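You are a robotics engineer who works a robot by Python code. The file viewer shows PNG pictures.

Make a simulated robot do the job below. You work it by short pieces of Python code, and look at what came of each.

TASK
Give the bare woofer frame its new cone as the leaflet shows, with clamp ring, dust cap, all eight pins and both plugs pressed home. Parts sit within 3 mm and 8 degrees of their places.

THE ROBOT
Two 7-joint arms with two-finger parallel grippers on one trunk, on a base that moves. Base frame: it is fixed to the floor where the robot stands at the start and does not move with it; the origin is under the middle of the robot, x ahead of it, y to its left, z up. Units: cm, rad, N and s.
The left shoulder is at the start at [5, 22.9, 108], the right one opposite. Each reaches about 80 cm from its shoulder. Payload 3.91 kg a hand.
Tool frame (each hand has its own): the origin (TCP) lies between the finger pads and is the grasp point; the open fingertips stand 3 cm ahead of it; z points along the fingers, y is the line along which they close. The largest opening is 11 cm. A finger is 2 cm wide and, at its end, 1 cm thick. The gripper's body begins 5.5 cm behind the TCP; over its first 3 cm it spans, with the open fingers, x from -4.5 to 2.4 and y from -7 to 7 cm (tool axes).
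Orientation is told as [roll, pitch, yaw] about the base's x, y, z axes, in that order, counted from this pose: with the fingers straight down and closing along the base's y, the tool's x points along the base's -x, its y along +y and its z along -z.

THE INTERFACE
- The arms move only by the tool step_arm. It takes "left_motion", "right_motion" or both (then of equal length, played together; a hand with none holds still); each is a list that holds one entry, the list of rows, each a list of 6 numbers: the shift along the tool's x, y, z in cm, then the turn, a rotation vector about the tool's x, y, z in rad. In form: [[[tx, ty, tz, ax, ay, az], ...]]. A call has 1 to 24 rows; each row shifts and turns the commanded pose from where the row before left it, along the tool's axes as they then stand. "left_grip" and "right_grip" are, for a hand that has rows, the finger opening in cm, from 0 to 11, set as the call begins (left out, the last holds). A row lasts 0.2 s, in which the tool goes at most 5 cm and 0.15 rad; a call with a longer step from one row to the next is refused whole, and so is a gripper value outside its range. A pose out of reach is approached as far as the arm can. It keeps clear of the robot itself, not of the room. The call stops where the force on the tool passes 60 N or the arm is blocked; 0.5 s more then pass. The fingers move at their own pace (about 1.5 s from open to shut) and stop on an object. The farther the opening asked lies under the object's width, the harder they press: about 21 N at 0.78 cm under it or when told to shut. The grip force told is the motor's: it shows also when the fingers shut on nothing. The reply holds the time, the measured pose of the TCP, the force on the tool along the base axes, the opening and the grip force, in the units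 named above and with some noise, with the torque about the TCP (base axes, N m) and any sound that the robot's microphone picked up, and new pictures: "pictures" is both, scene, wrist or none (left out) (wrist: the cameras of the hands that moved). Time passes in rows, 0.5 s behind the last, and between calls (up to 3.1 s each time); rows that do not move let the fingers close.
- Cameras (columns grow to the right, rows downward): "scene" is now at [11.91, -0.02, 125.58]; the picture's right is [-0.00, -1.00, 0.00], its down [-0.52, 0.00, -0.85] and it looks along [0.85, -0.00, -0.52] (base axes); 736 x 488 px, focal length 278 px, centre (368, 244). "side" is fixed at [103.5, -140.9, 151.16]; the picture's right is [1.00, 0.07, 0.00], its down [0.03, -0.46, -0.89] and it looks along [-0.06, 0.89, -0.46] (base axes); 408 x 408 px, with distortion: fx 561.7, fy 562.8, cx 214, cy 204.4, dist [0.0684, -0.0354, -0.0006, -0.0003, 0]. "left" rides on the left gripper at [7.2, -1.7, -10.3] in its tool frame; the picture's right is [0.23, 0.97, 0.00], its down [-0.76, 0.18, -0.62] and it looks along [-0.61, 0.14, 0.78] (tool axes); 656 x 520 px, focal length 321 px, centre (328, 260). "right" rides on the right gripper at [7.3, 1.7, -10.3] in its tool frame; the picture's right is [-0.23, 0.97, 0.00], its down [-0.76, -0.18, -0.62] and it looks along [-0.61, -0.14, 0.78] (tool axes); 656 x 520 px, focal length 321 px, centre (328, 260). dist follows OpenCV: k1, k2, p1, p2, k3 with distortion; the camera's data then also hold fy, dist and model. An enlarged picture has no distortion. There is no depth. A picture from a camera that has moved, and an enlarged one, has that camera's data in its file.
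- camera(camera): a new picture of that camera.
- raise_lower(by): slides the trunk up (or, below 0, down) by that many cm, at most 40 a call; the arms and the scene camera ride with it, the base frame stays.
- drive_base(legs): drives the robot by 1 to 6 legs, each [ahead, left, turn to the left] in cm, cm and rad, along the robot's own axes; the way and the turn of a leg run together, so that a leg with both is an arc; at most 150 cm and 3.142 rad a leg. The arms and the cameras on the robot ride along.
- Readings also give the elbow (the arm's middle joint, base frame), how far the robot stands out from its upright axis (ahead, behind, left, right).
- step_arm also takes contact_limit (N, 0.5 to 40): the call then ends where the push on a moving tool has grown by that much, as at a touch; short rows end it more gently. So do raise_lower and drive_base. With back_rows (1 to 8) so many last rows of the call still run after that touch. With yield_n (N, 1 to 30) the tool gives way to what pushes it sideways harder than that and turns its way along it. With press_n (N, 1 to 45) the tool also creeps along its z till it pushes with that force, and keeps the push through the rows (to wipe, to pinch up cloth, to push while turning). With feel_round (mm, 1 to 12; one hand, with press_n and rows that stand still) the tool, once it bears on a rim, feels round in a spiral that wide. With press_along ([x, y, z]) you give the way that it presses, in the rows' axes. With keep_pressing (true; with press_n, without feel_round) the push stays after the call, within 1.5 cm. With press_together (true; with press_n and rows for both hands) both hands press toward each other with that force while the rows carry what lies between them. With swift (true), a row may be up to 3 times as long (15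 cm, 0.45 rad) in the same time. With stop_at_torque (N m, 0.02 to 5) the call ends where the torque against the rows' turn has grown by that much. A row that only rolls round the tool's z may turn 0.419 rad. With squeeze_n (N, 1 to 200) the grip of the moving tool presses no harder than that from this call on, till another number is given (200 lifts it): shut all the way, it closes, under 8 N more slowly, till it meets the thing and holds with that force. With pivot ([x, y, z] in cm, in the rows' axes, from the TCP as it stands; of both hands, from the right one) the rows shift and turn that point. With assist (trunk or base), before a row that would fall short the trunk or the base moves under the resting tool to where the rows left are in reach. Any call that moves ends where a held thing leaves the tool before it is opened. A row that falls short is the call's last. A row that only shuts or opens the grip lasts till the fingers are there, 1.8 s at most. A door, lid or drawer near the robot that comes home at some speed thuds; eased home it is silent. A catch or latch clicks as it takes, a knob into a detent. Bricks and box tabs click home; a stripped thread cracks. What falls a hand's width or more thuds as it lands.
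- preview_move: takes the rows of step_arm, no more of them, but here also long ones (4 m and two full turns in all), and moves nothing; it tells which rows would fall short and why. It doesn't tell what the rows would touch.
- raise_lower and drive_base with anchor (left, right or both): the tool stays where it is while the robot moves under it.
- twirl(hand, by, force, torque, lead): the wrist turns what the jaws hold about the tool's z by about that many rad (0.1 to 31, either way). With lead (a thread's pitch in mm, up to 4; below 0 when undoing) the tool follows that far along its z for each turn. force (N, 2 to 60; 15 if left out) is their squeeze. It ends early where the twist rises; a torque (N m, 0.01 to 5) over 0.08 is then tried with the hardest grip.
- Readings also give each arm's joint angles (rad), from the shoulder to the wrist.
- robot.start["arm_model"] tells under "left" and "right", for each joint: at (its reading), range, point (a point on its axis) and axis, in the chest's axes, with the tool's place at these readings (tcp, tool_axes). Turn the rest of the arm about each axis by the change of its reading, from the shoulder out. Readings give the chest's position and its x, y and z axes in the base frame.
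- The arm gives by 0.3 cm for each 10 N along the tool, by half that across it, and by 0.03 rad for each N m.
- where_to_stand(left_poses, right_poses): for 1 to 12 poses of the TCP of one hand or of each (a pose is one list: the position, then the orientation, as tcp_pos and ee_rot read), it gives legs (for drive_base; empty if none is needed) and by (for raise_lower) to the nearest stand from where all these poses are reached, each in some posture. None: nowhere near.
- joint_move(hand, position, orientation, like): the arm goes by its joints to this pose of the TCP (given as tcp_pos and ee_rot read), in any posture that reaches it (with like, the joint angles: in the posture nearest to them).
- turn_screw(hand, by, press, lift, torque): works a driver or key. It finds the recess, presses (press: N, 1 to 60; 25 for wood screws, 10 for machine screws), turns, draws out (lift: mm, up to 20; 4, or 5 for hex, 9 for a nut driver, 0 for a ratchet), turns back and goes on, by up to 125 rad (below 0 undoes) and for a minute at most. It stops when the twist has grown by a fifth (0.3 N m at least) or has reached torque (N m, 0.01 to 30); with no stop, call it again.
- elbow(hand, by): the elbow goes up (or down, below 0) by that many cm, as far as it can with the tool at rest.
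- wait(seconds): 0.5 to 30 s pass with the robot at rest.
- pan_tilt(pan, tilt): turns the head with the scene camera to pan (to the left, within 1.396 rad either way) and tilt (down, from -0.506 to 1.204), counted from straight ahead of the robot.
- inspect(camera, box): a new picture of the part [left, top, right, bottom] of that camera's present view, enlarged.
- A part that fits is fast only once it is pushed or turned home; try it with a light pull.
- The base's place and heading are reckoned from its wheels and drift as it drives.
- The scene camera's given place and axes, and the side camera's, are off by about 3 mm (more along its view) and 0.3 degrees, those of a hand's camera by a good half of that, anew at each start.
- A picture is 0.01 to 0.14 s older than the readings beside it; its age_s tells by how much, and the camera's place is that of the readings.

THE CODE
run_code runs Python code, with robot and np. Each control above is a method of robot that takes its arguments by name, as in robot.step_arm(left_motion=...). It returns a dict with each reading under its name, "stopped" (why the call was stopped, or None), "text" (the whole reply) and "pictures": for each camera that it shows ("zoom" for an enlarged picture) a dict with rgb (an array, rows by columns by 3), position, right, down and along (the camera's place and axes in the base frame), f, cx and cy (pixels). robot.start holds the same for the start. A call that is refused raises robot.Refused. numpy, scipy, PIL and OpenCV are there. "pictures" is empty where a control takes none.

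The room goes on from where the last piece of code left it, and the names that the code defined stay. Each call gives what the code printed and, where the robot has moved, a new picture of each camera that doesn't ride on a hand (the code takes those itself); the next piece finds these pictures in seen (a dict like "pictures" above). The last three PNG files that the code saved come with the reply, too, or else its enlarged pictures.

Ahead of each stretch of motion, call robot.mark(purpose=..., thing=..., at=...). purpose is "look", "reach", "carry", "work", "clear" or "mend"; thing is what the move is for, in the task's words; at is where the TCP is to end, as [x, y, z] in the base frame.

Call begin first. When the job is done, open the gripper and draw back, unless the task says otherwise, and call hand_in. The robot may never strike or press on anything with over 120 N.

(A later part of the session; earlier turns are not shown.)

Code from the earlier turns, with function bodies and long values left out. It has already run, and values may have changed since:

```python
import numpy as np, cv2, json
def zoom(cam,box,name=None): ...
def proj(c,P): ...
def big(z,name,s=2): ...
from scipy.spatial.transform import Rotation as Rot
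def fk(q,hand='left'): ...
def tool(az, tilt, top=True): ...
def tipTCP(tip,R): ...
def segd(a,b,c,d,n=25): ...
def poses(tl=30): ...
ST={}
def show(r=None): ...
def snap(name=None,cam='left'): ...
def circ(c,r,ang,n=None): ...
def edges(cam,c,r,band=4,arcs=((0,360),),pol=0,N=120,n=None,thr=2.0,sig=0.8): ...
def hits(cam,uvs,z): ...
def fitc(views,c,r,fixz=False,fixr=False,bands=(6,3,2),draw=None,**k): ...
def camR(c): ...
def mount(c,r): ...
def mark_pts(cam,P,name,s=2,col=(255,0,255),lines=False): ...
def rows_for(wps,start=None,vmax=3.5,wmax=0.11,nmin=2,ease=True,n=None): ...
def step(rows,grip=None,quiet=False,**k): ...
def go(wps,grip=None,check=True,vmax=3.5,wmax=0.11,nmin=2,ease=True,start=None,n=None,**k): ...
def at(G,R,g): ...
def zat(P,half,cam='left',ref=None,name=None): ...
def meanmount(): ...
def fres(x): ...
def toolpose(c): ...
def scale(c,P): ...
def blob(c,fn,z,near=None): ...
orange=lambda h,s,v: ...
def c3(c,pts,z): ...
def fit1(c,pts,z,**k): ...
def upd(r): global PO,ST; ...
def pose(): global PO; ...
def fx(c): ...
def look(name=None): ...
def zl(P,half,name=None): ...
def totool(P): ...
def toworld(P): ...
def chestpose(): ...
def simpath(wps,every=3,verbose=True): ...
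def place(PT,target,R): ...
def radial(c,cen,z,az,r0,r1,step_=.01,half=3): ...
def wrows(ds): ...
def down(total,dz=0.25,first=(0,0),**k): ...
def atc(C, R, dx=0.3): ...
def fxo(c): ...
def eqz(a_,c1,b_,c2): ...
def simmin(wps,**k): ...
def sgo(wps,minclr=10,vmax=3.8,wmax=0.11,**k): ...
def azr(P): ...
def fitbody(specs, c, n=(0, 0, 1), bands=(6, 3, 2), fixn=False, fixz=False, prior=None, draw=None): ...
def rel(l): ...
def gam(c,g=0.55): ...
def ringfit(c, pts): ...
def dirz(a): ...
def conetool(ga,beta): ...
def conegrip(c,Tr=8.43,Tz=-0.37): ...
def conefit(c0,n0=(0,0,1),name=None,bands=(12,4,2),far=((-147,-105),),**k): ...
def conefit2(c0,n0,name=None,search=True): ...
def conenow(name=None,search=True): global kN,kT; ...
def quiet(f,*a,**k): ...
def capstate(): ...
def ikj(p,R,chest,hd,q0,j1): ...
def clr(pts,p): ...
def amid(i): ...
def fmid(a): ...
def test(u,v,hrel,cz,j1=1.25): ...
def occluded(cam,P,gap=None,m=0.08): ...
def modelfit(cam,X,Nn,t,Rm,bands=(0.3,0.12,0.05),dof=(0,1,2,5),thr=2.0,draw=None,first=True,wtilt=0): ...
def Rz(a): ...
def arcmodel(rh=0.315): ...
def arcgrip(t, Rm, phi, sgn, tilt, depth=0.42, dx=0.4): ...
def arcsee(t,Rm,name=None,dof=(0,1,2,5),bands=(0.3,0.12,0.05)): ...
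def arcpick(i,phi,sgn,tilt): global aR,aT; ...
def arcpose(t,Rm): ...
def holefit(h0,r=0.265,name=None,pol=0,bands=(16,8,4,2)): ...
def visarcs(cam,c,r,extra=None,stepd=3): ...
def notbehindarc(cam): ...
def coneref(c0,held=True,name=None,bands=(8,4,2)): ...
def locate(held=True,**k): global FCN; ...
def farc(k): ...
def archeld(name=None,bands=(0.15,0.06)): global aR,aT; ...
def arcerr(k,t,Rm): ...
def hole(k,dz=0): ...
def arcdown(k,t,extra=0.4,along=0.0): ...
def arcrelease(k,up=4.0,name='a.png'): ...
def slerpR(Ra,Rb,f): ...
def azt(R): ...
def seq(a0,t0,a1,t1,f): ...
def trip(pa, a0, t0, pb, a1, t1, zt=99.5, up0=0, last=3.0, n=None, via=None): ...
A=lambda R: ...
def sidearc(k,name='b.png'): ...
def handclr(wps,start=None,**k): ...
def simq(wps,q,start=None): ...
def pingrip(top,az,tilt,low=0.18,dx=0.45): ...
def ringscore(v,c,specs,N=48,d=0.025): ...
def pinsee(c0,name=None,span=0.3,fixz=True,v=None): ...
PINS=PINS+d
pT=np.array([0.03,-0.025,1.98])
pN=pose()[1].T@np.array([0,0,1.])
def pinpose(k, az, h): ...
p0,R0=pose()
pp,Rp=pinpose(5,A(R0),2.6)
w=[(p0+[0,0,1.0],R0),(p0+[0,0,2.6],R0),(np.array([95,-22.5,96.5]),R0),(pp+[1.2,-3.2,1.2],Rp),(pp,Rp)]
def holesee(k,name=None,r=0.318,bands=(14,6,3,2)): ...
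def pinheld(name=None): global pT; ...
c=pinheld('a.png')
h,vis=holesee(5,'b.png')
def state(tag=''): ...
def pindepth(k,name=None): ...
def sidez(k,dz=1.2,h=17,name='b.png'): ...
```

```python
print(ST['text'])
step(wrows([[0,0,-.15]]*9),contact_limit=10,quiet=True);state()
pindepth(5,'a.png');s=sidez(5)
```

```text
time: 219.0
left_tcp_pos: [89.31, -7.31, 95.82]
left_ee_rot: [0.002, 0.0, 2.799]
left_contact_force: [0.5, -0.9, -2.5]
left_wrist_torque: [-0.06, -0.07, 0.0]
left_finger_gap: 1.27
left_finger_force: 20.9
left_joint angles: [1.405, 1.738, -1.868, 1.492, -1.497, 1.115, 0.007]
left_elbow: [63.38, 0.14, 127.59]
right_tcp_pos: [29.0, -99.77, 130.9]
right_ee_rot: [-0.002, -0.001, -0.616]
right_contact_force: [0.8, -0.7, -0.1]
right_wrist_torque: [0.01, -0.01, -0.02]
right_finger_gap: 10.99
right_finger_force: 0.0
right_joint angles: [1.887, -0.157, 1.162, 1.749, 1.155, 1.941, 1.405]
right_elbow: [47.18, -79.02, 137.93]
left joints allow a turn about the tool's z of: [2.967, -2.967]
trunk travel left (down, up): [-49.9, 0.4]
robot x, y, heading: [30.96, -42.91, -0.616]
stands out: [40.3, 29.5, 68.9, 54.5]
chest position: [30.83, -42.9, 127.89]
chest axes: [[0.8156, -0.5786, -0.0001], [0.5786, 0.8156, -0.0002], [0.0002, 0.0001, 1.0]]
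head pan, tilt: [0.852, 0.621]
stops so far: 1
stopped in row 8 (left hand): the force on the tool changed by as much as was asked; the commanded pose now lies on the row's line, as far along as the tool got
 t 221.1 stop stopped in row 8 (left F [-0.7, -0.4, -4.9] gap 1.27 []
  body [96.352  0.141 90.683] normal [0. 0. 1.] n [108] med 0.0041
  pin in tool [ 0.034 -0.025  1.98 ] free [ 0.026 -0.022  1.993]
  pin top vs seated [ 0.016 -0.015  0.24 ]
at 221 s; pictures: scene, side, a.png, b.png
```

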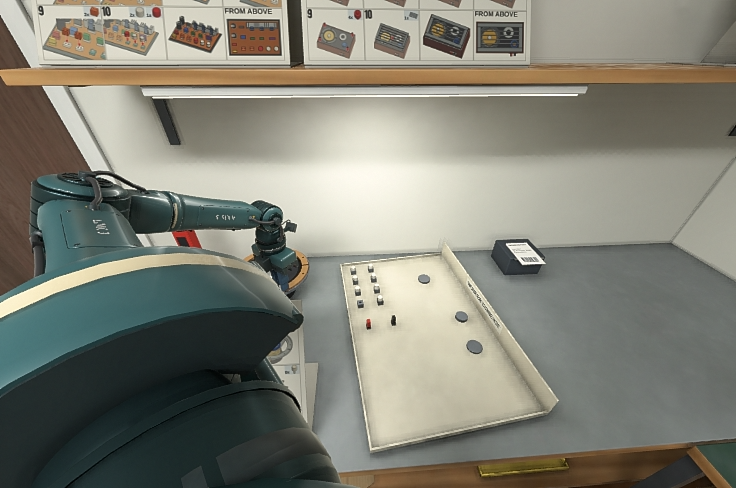

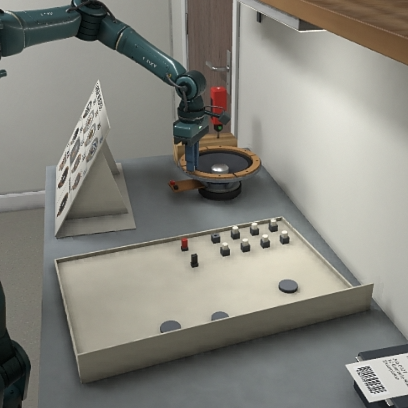

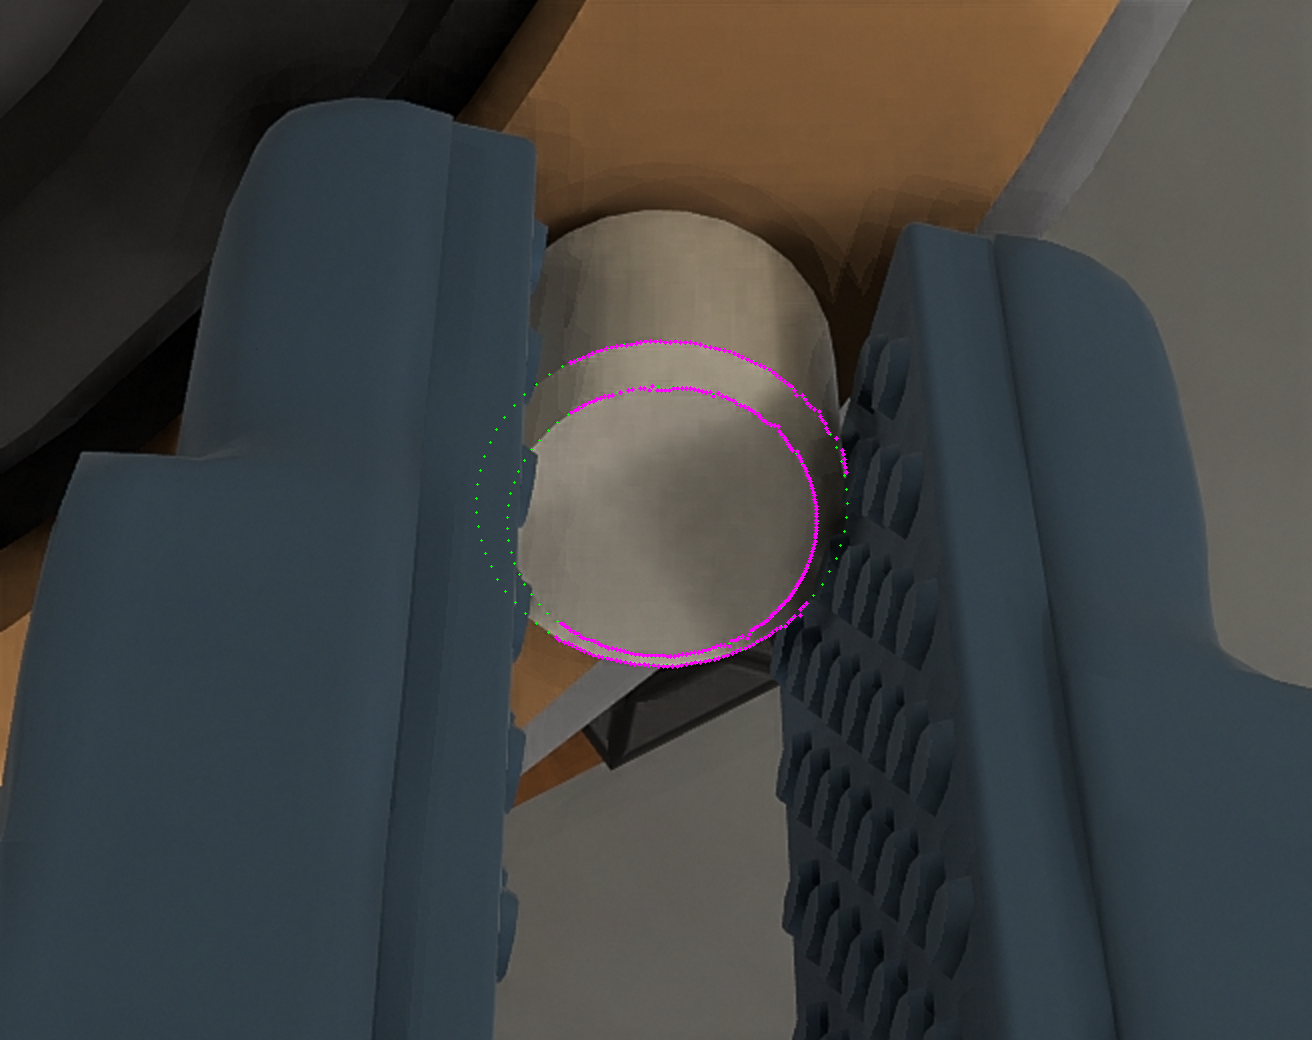

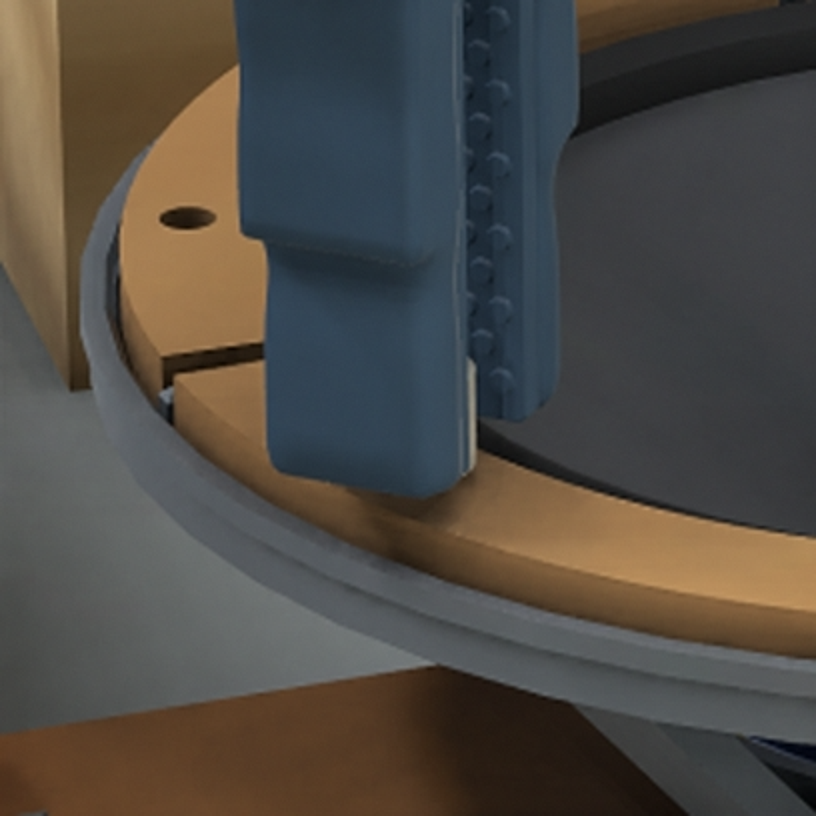

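```python
step(wrows([[0,0,-.15]]*10),contact_limit=20,quiet=True);state()
pindepth(5,'a.png');s=sidez(5)
```

```text
t 223.9 stop stopped in row 10 (lef F [-1.4, 0.6, 3.2] gap 1.27 ['heard: snap']
  body [96.304  0.088 90.559] normal [0. 0. 1.] n [106] med 0.0043
  pin in tool [-0.127  0.016  1.98 ] free [ 0.002 -0.028  1.753]
  pin top vs seated [-0.11  -0.008 -0.188]
at 224 s; pictures: scene, side, a.png, b.png
```

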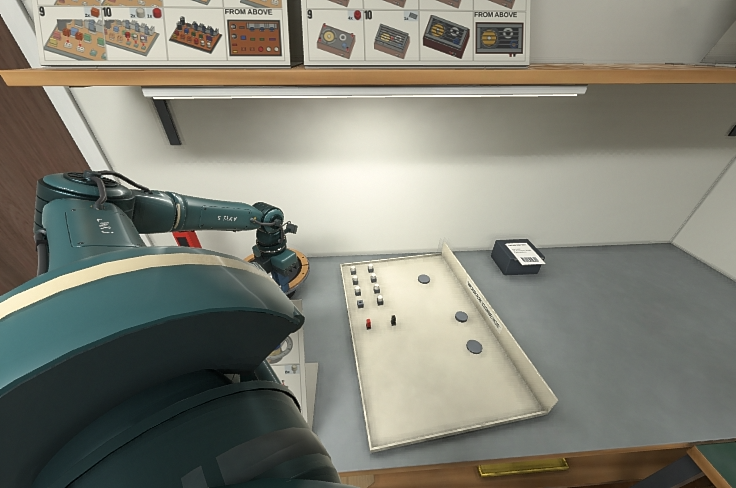

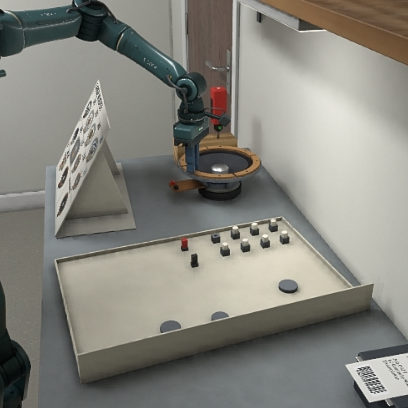

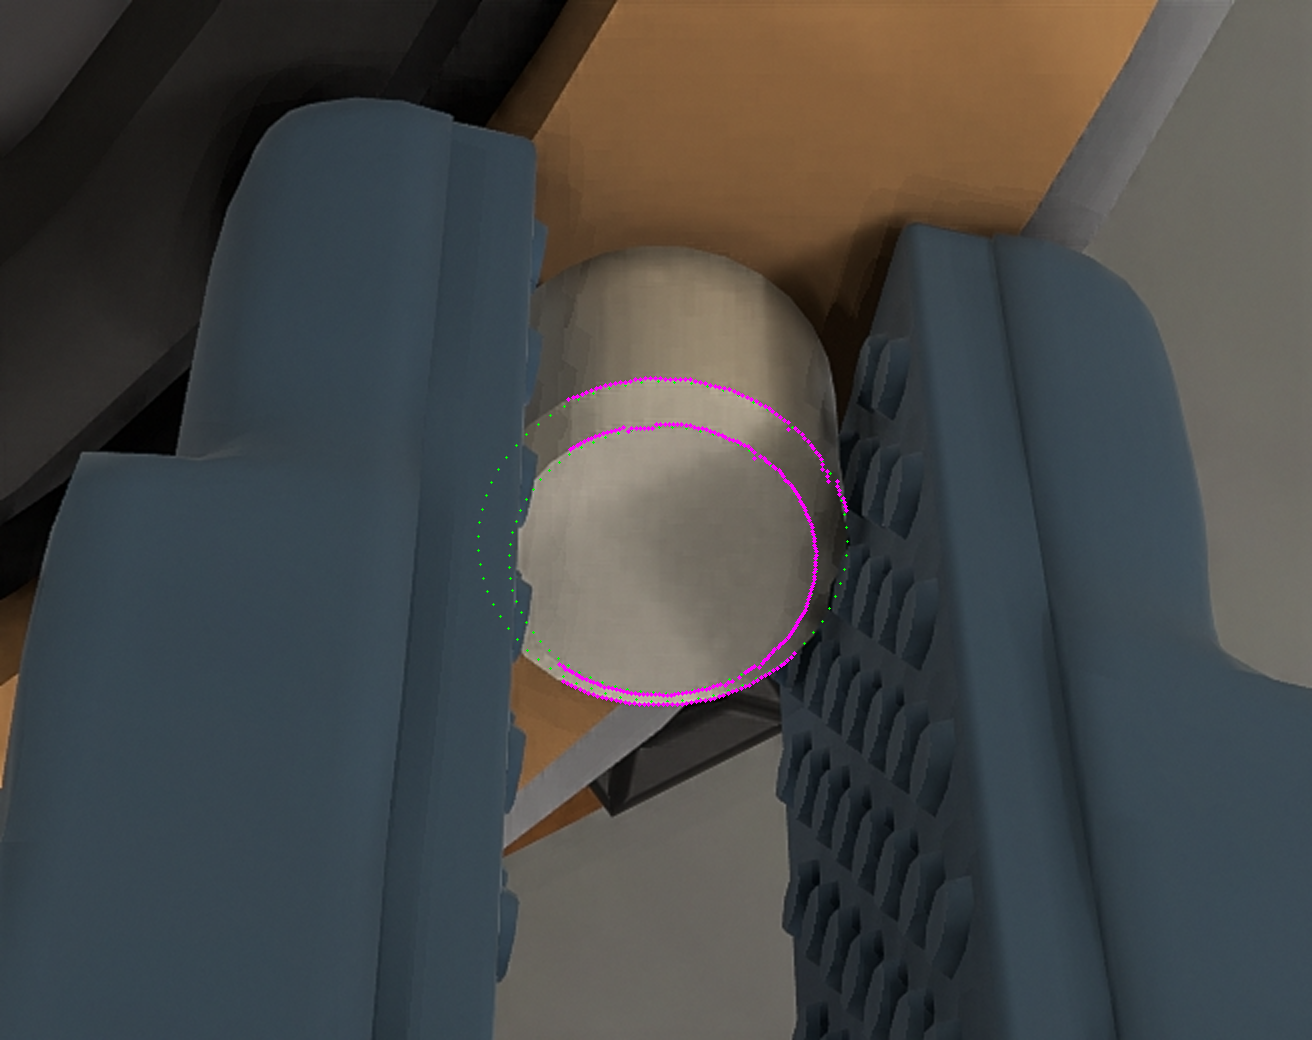

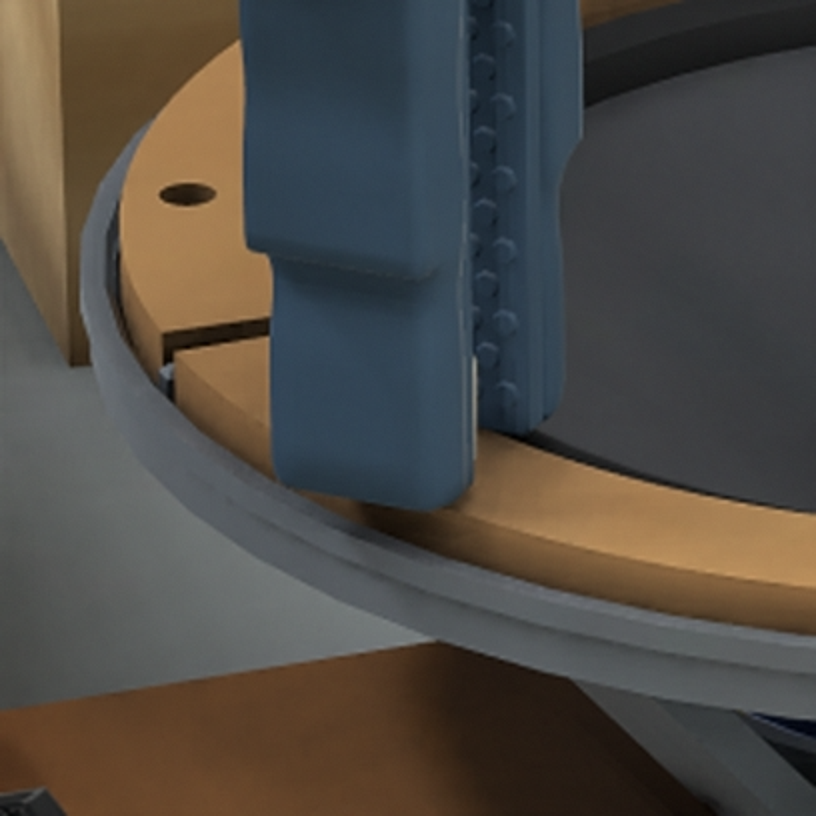

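```python
pT=np.array([0.02,-0.028,1.75])
def pinz(k,name=None):
    # pin top measured along its own upright axis, against the frame
    global pT
    locate(held=False);c=pinsee(toworld(pT),span=0.2);c=pinsee(c,name,span=0.04,fixz=False);cam=look()['position'];h=hole(k,2.0)
    d=c-cam;s_=np.linalg.lstsq(np.stack([d[:2]],1),(h-cam)[:2],rcond=None)[0][0];ca=cam+s_*d
    print('  pin top vs seated: by size',(c-h).round(3),' by its axis',(ca-h).round(3),'in tool',totool(c).round(3));pT=totool(c);return c-h
pinz(5)
step(wrows([[0,0,.18],[0,0,.18]]+[[0,0,0]]*2),quiet=True);state('pull')
pinz(5)
```

```text
body [96.305  0.087 90.561] normal [0. 0. 1.] n [106] med 0.0043
  pin top vs seated: by size [ 0.031 -0.009  0.045]  by its axis [-0.001 -0.006 -0.008] in tool [ 0.006 -0.029  1.745]
pull t 224.7 stop  F [-0.7, -1.6, -5.4] gap 1.27 []
  body [96.287  0.095 90.56 ] normal [0. 0. 1.] n [106] med 0.0039
  pin top vs seated: by size [ 0.039 -0.014  0.055]  by its axis [-0.001 -0.01  -0.013] in tool [ 0.003 -0.028  1.751]
at 225 s; pictures: scene, side, 800_zoom.png, 802_zoom.png, 804_zoom.png
```

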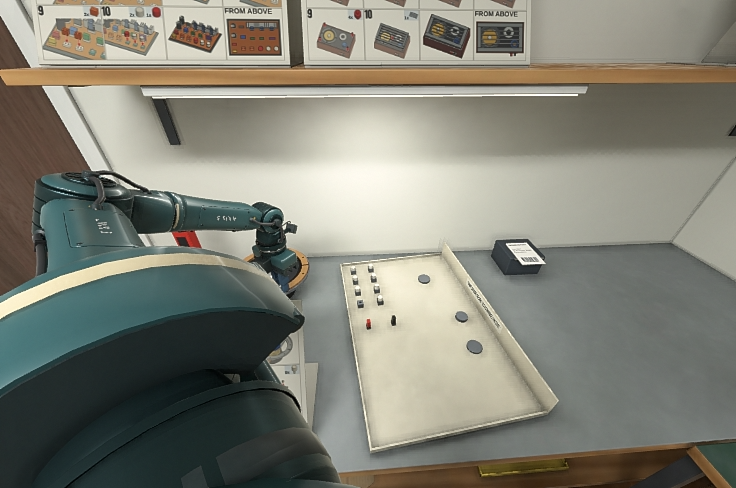

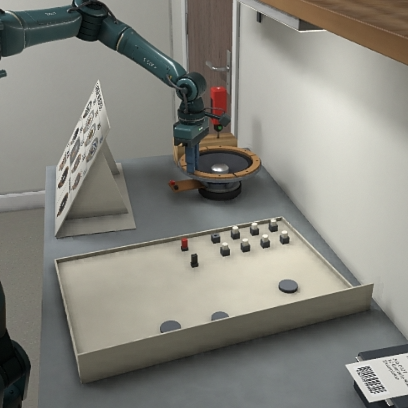

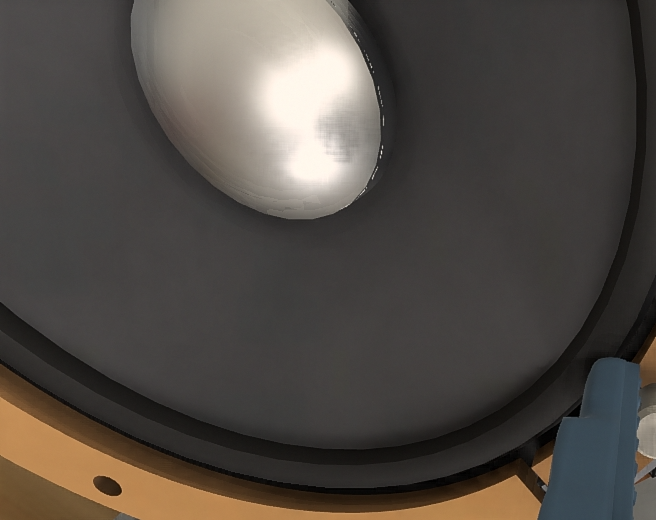

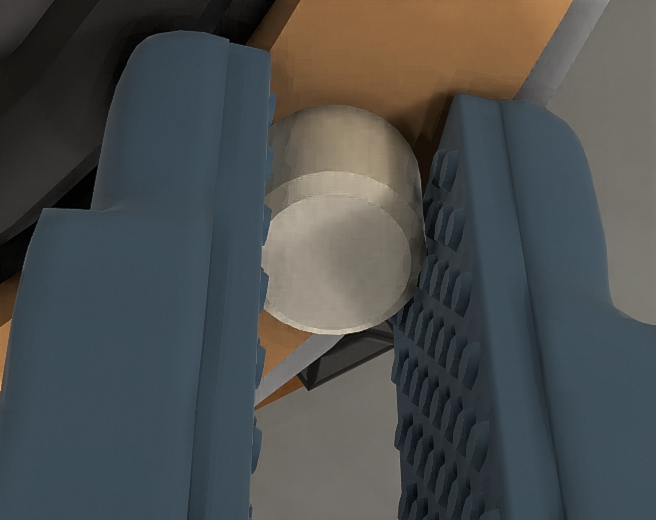

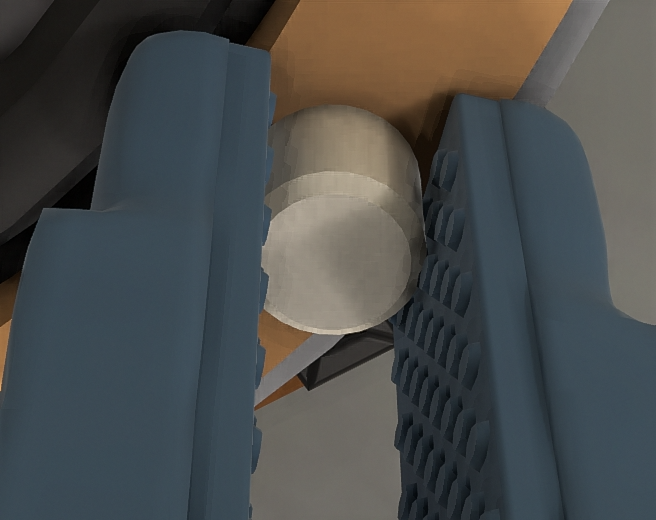

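```python
DONE=[5]
def pinleave():
    robot.mark(purpose='clear',thing='pin',at=list(pose()[0]+[0,0,2.5]))
    step([[0]*6],grip=2.9,quiet=True)
    step(wrows([[0,0,.6],[0,0,1.0],[0,0,1.0]]),quiet=True);state('left')
def pinreach(i,az,tilt,low=0.28,via=(0,0)):
    global PINS
    p0,R0=pose();a0,t0=azt(R0);pg,Rg=pingrip(PINS[i],az,tilt,low=low)
    robot.mark(purpose='reach',thing='pin',at=list(pg))
    e=pg+[0,0,2.5];w=[]
    for f,z,g in [(.3,max(p0[2],97.3),.3),(.62,96.3,.65),(.93,e[2]+2.6,.97)]:
        P=p0+(e-p0)*f;P[:2]+=np.array(via)*np.sin(np.pi*f);P[2]=z;w.append((P,seq(a0,t0,az,tilt,g)))
    w.append((e,Rg));assert handclr(w)>5
    sgo(w,vmax=3.8,wmax=.11,quiet=True);state('over pin')
    c=pinsee(PINS[i],'a.png');print('  pin',c.round(3),'vs guess',(c-PINS[i]).round(2),'by size z',pinsee(c,span=.04,fixz=False)[2].round(2));PINS[i]=c
def pintake(i,az,tilt,low=0.28):
    global pT,pN
    pg,Rg=pingrip(PINS[i],az,tilt,low=low);go([(pg,Rg)],vmax=1.2,quiet=True)
    c=pinsee(PINS[i]);cf=pinsee(c,span=.04,fixz=False);print('  before grip, in tool',totool(c).round(3),totool(cf).round(3))
    assert abs(totool(c)[1])<0.2
    step([[0]*6],grip=0,quiet=True);state('grip')
    c=pinsee(c,span=.2);cf=pinsee(c,'a.png',span=.04,fixz=False);pT=totool((c+cf)/2);pN=pose()[1].T@np.array([0,0,1.]);print('  in tool',totool(c).round(3),totool(cf).round(3))
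pinleave();s=sidez(5,name='b.png')
AZ0=A(pose()[1])
pinreach(4,AZ0,0)
```

```text
left t 226.7 stop  F [-0.2, -0.7, -0.6] gap 2.87 []
  hand clearance: leaflet 12.2, drivers 21.9, deepest u 93.0
  sim err 0.00 clr 13.2 dmax 54.7 rows 10 q [ 1.28  0.99 -1.77  1.06 -1.49  1.11  0.34]
over pin t 229.2 stop  F [0.2, 0.3, 0.6] gap 2.87 []
  pin [ 99.058 -32.55   85.31 ] vs guess [-0.05 -0.05  0.  ] by size z 85.34
at 229 s; pictures: scene, side, b.png, a.png
```

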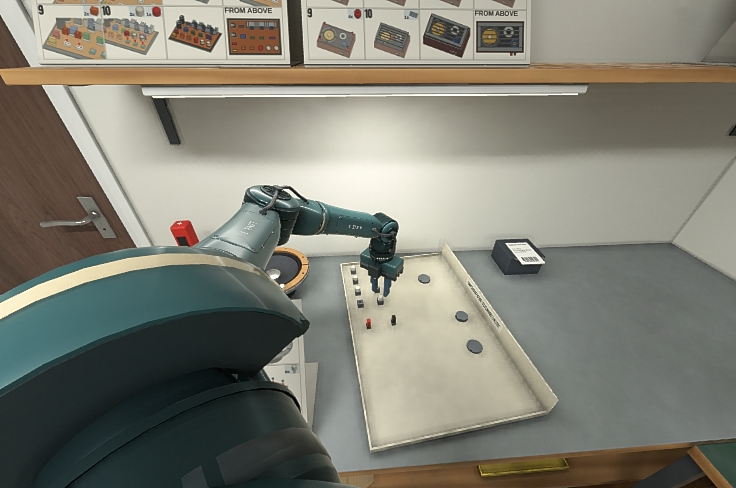

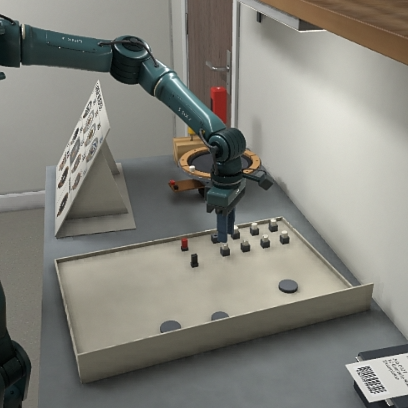

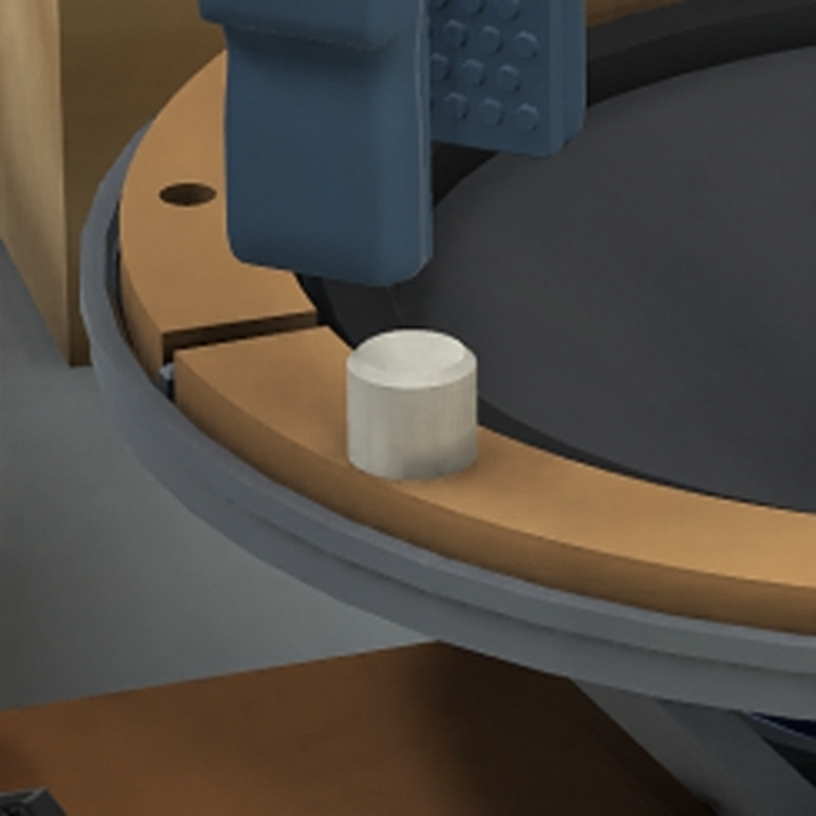

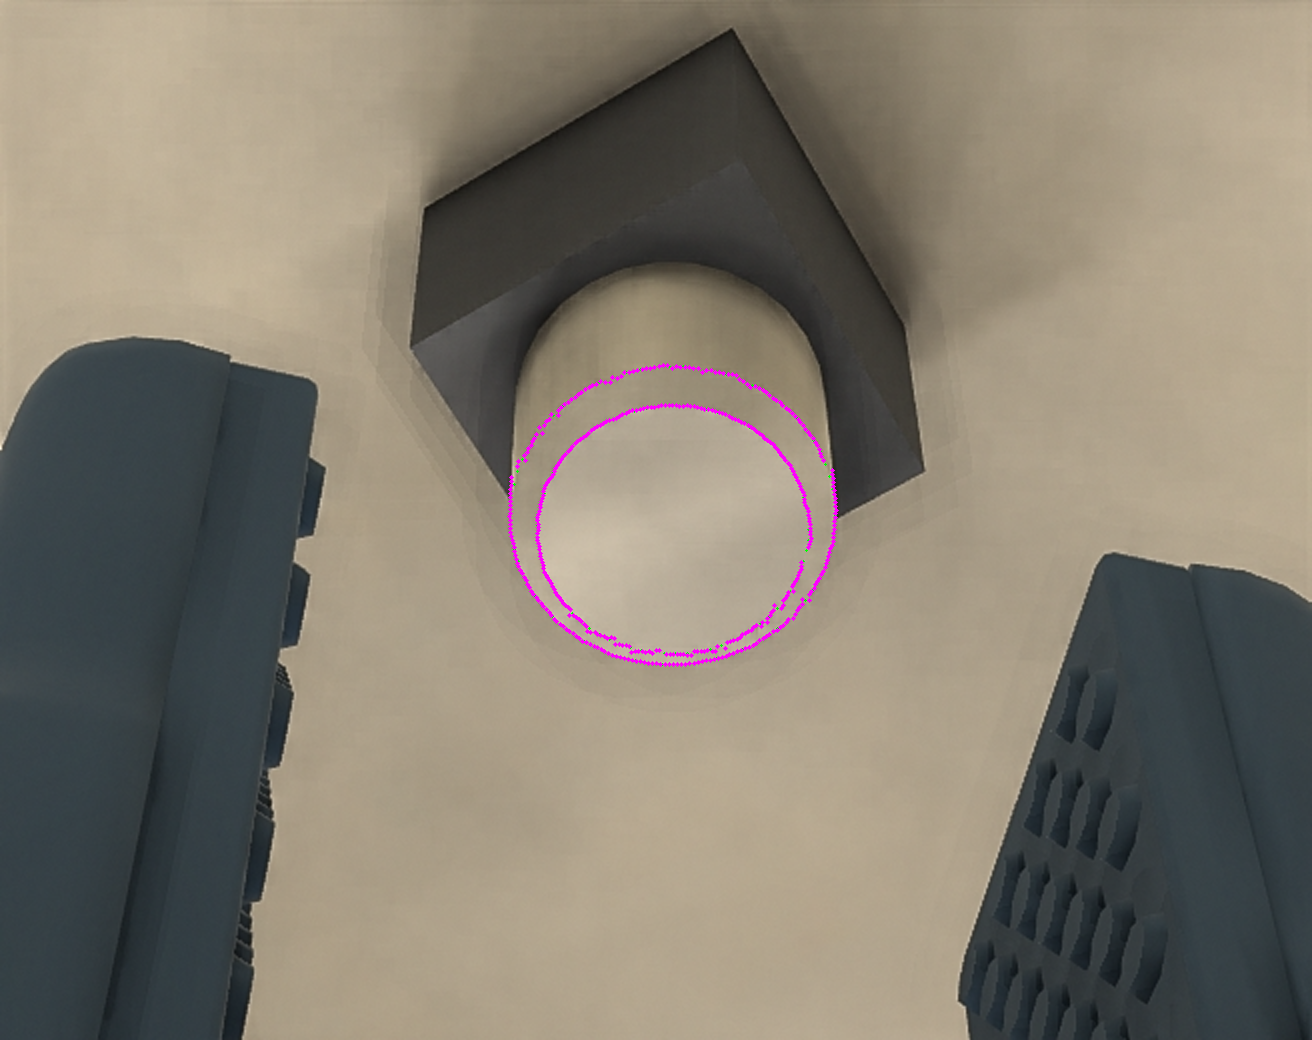

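```python
def pincarry(k,az,h=2.4,via=(0,0),minclr=10):
    p0,R0=pose();a0,t0=azt(R0);pp,Rp=pinpose(k,az,h);t1=azt(Rp)[1]
    robot.mark(purpose='carry',thing='pin',at=list(pp-[0,0,h]))
    lift=[[0,0,.5],[0,0,1.1],[0,0,1.6]];ps=p0+np.sum(lift,0);w=[]
    for f,z,g in [(.12,ps[2]+3.2,.1),(.42,pp[2]+1.2,.45),(.88,pp[2]+1.5,.93)]:
        P=ps+(pp-ps)*f;P[:2]+=np.array(via)*np.sin(np.pi*f);P[2]=z;w.append((P,seq(a0,t0,az,t1,g)))
    w.append((pp,Rp));assert handclr(w)>4.5
    me,mc=simmin([(ps,R0)]+w);assert me<.2 and mc>=minclr
    rows=wrows(lift)+rows_for(w,start=(ps,R0),vmax=3.6,wmax=.11)[0]
    t=robot.preview_move(left_motion=[rows[:24]])['text'];assert 'every row is in reach' in t,t
    step(rows,quiet=True);state('over hole')
    return pinaim(k)
def pinaim(k):
    locate(held=False);c=pinheld();hh,vis=holesee(k,'a.png',r=0.323);print('  arc hole vs rim hole',(hh-hole(k,.8)).round(3),'seen',vis)
    tgt=(hh+hole(k,.8))/2 if vis>=120 else hole(k,.8)
    p,R=pose();n=R@pN;e=c-1.9*n-tgt;e[2]=c[2]-hole(k,2.0)[2];print('  error',e.round(3),'lean',n.round(3));sidez(k,2.0);return e
pintake(4,AZ0,0)
e=pincarry(4,AZ0)
```

```text
before grip, in tool [0.028 0.03  2.013] [-0.039  0.047  2.129]
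grip t 231.0 stop  F [-1.3, -0.7, 0.5] gap 1.27 []
  in tool [-0.049 -0.019  2.075] [-0.054 -0.017  2.081]
  hand clearance: leaflet 12.3, drivers 13.9, deepest u 92.9
  sim err 0.00 clr 12.7 dmax 55.0 rows 14 q [ 1.41  1.9  -1.85  1.47 -1.47  1.15 -0.18]
over hole t 234.6 stop  F [-0.2, 0.1, -0.5] gap 1.27 []
  body [96.315  0.031 90.626] normal [0. 0. 1.] n [92] med 0.0045
  pin in tool [-0.053 -0.018  2.078] free [-0.059 -0.016  2.089]
  arc hole vs rim hole [ 0.005 -0.005  0.   ] seen 150
  error [-0.11   0.063  2.182] lean [-0.001  0.001  1.   ]
at 235 s; pictures: scene, side, a.png, b.png
```

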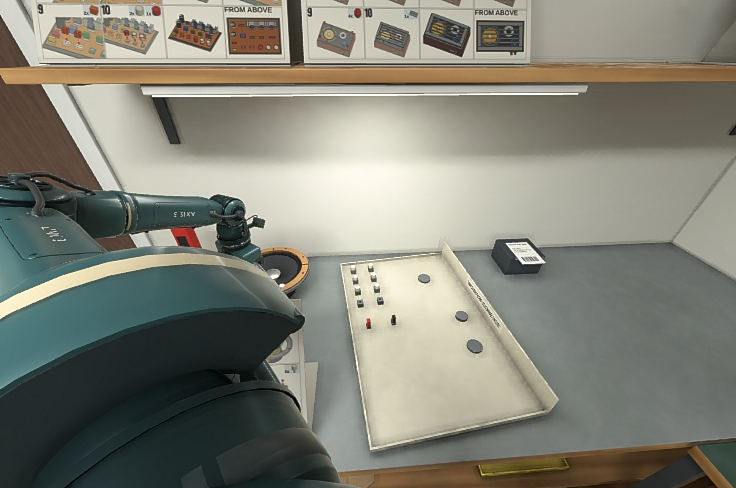

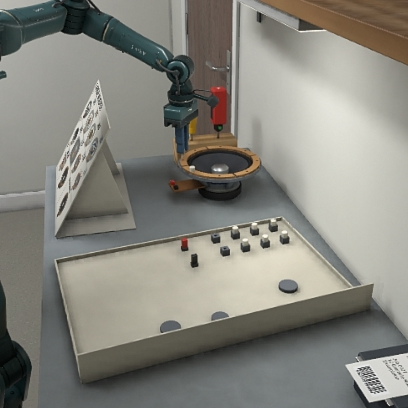

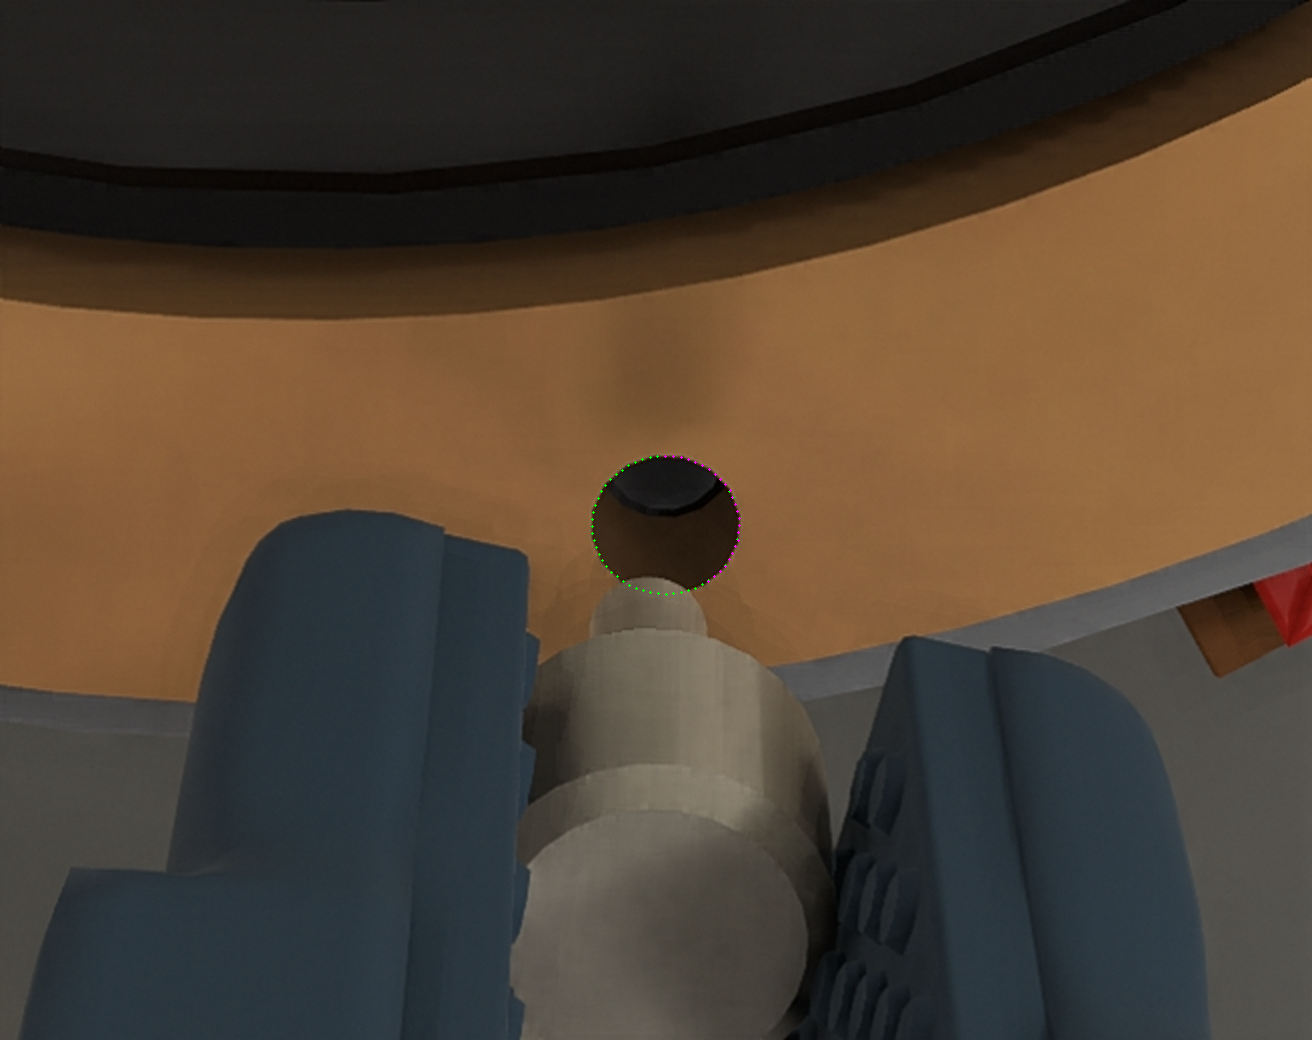

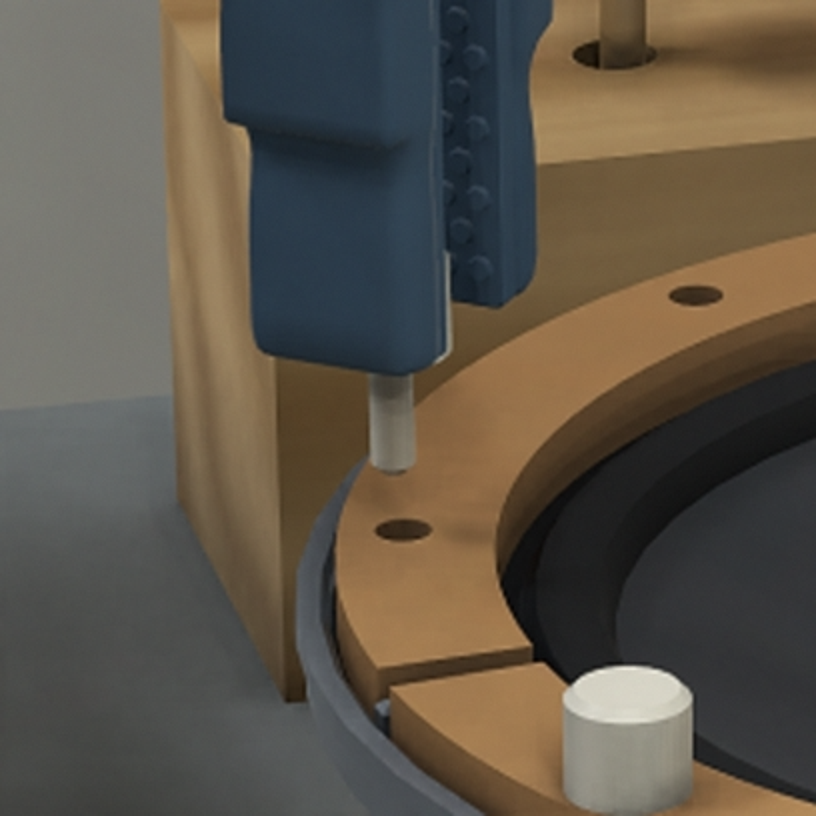

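```python
def heard(): return 'snap' in ST['text'] or 'click' in ST['text']
def pinpress(k,e,F=14,over=0.85):
    robot.mark(purpose='work',thing='pin',at=list(pose()[0]-e))
    d=e[2]-1.05;step(wrows([[-e[0],-e[1],-.15*d]]+[[0,0,-.85*d/3]]*3),contact_limit=4,quiet=True);state('entry')
    if ST['stopped']: sidez(k);print('STOPPED AT THE ENTRY');return False
    n=int(np.ceil((1.05+over)/0.17));step(wrows([[0,0,-(1.05+over)/n]]*n),contact_limit=F,quiet=True);state('press');ok=heard()
    pinz(k,'a.png')
    if not ok: sidez(k);print('NO SNAP');return False
    return pinpull(k)
def pinpull(k):
    up=(ST['left_contact_force'][2]+4.5)*0.043
    if up>0.05: step(wrows([[0,0,up/2]]*2+[[0,0,0]]*2),quiet=True)
    state('pull');d=pinz(k,'a.png');sidez(k);ok=ST['left_contact_force'][2]<-2 and d[2]<0.15
    if ok: DONE.append(k)
    return ok
print(pinpress(4,e))
```

```text
entry t 235.7 stop  F [-0.4, 0.9, 1.1] gap 1.27 []
press t 238.8 stop stopped in row 12 (lef F [-0.9, -0.9, 3.2] gap 1.27 ['heard: snap']
  body [96.253  0.082 90.662] normal [0. 0. 1.] n [92] med 0.0041
  pin top vs seated: by size [ 0.022 -0.011  0.042]  by its axis [-0.001 -0.008  0.004] in tool [-0.028 -0.027  2.026]
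pull t 239.6 stop  F [-0.3, -1.2, -5.5] gap 1.27 []
  body [96.265  0.069 90.67 ] normal [0. 0. 1.] n [92] med 0.0051
  pin top vs seated: by size [ 0.008 -0.003  0.032]  by its axis [-0.    -0.002  0.018] in tool [-0.033 -0.026  2.034]
True
at 240 s; pictures: scene, side, a.png, b.png
```

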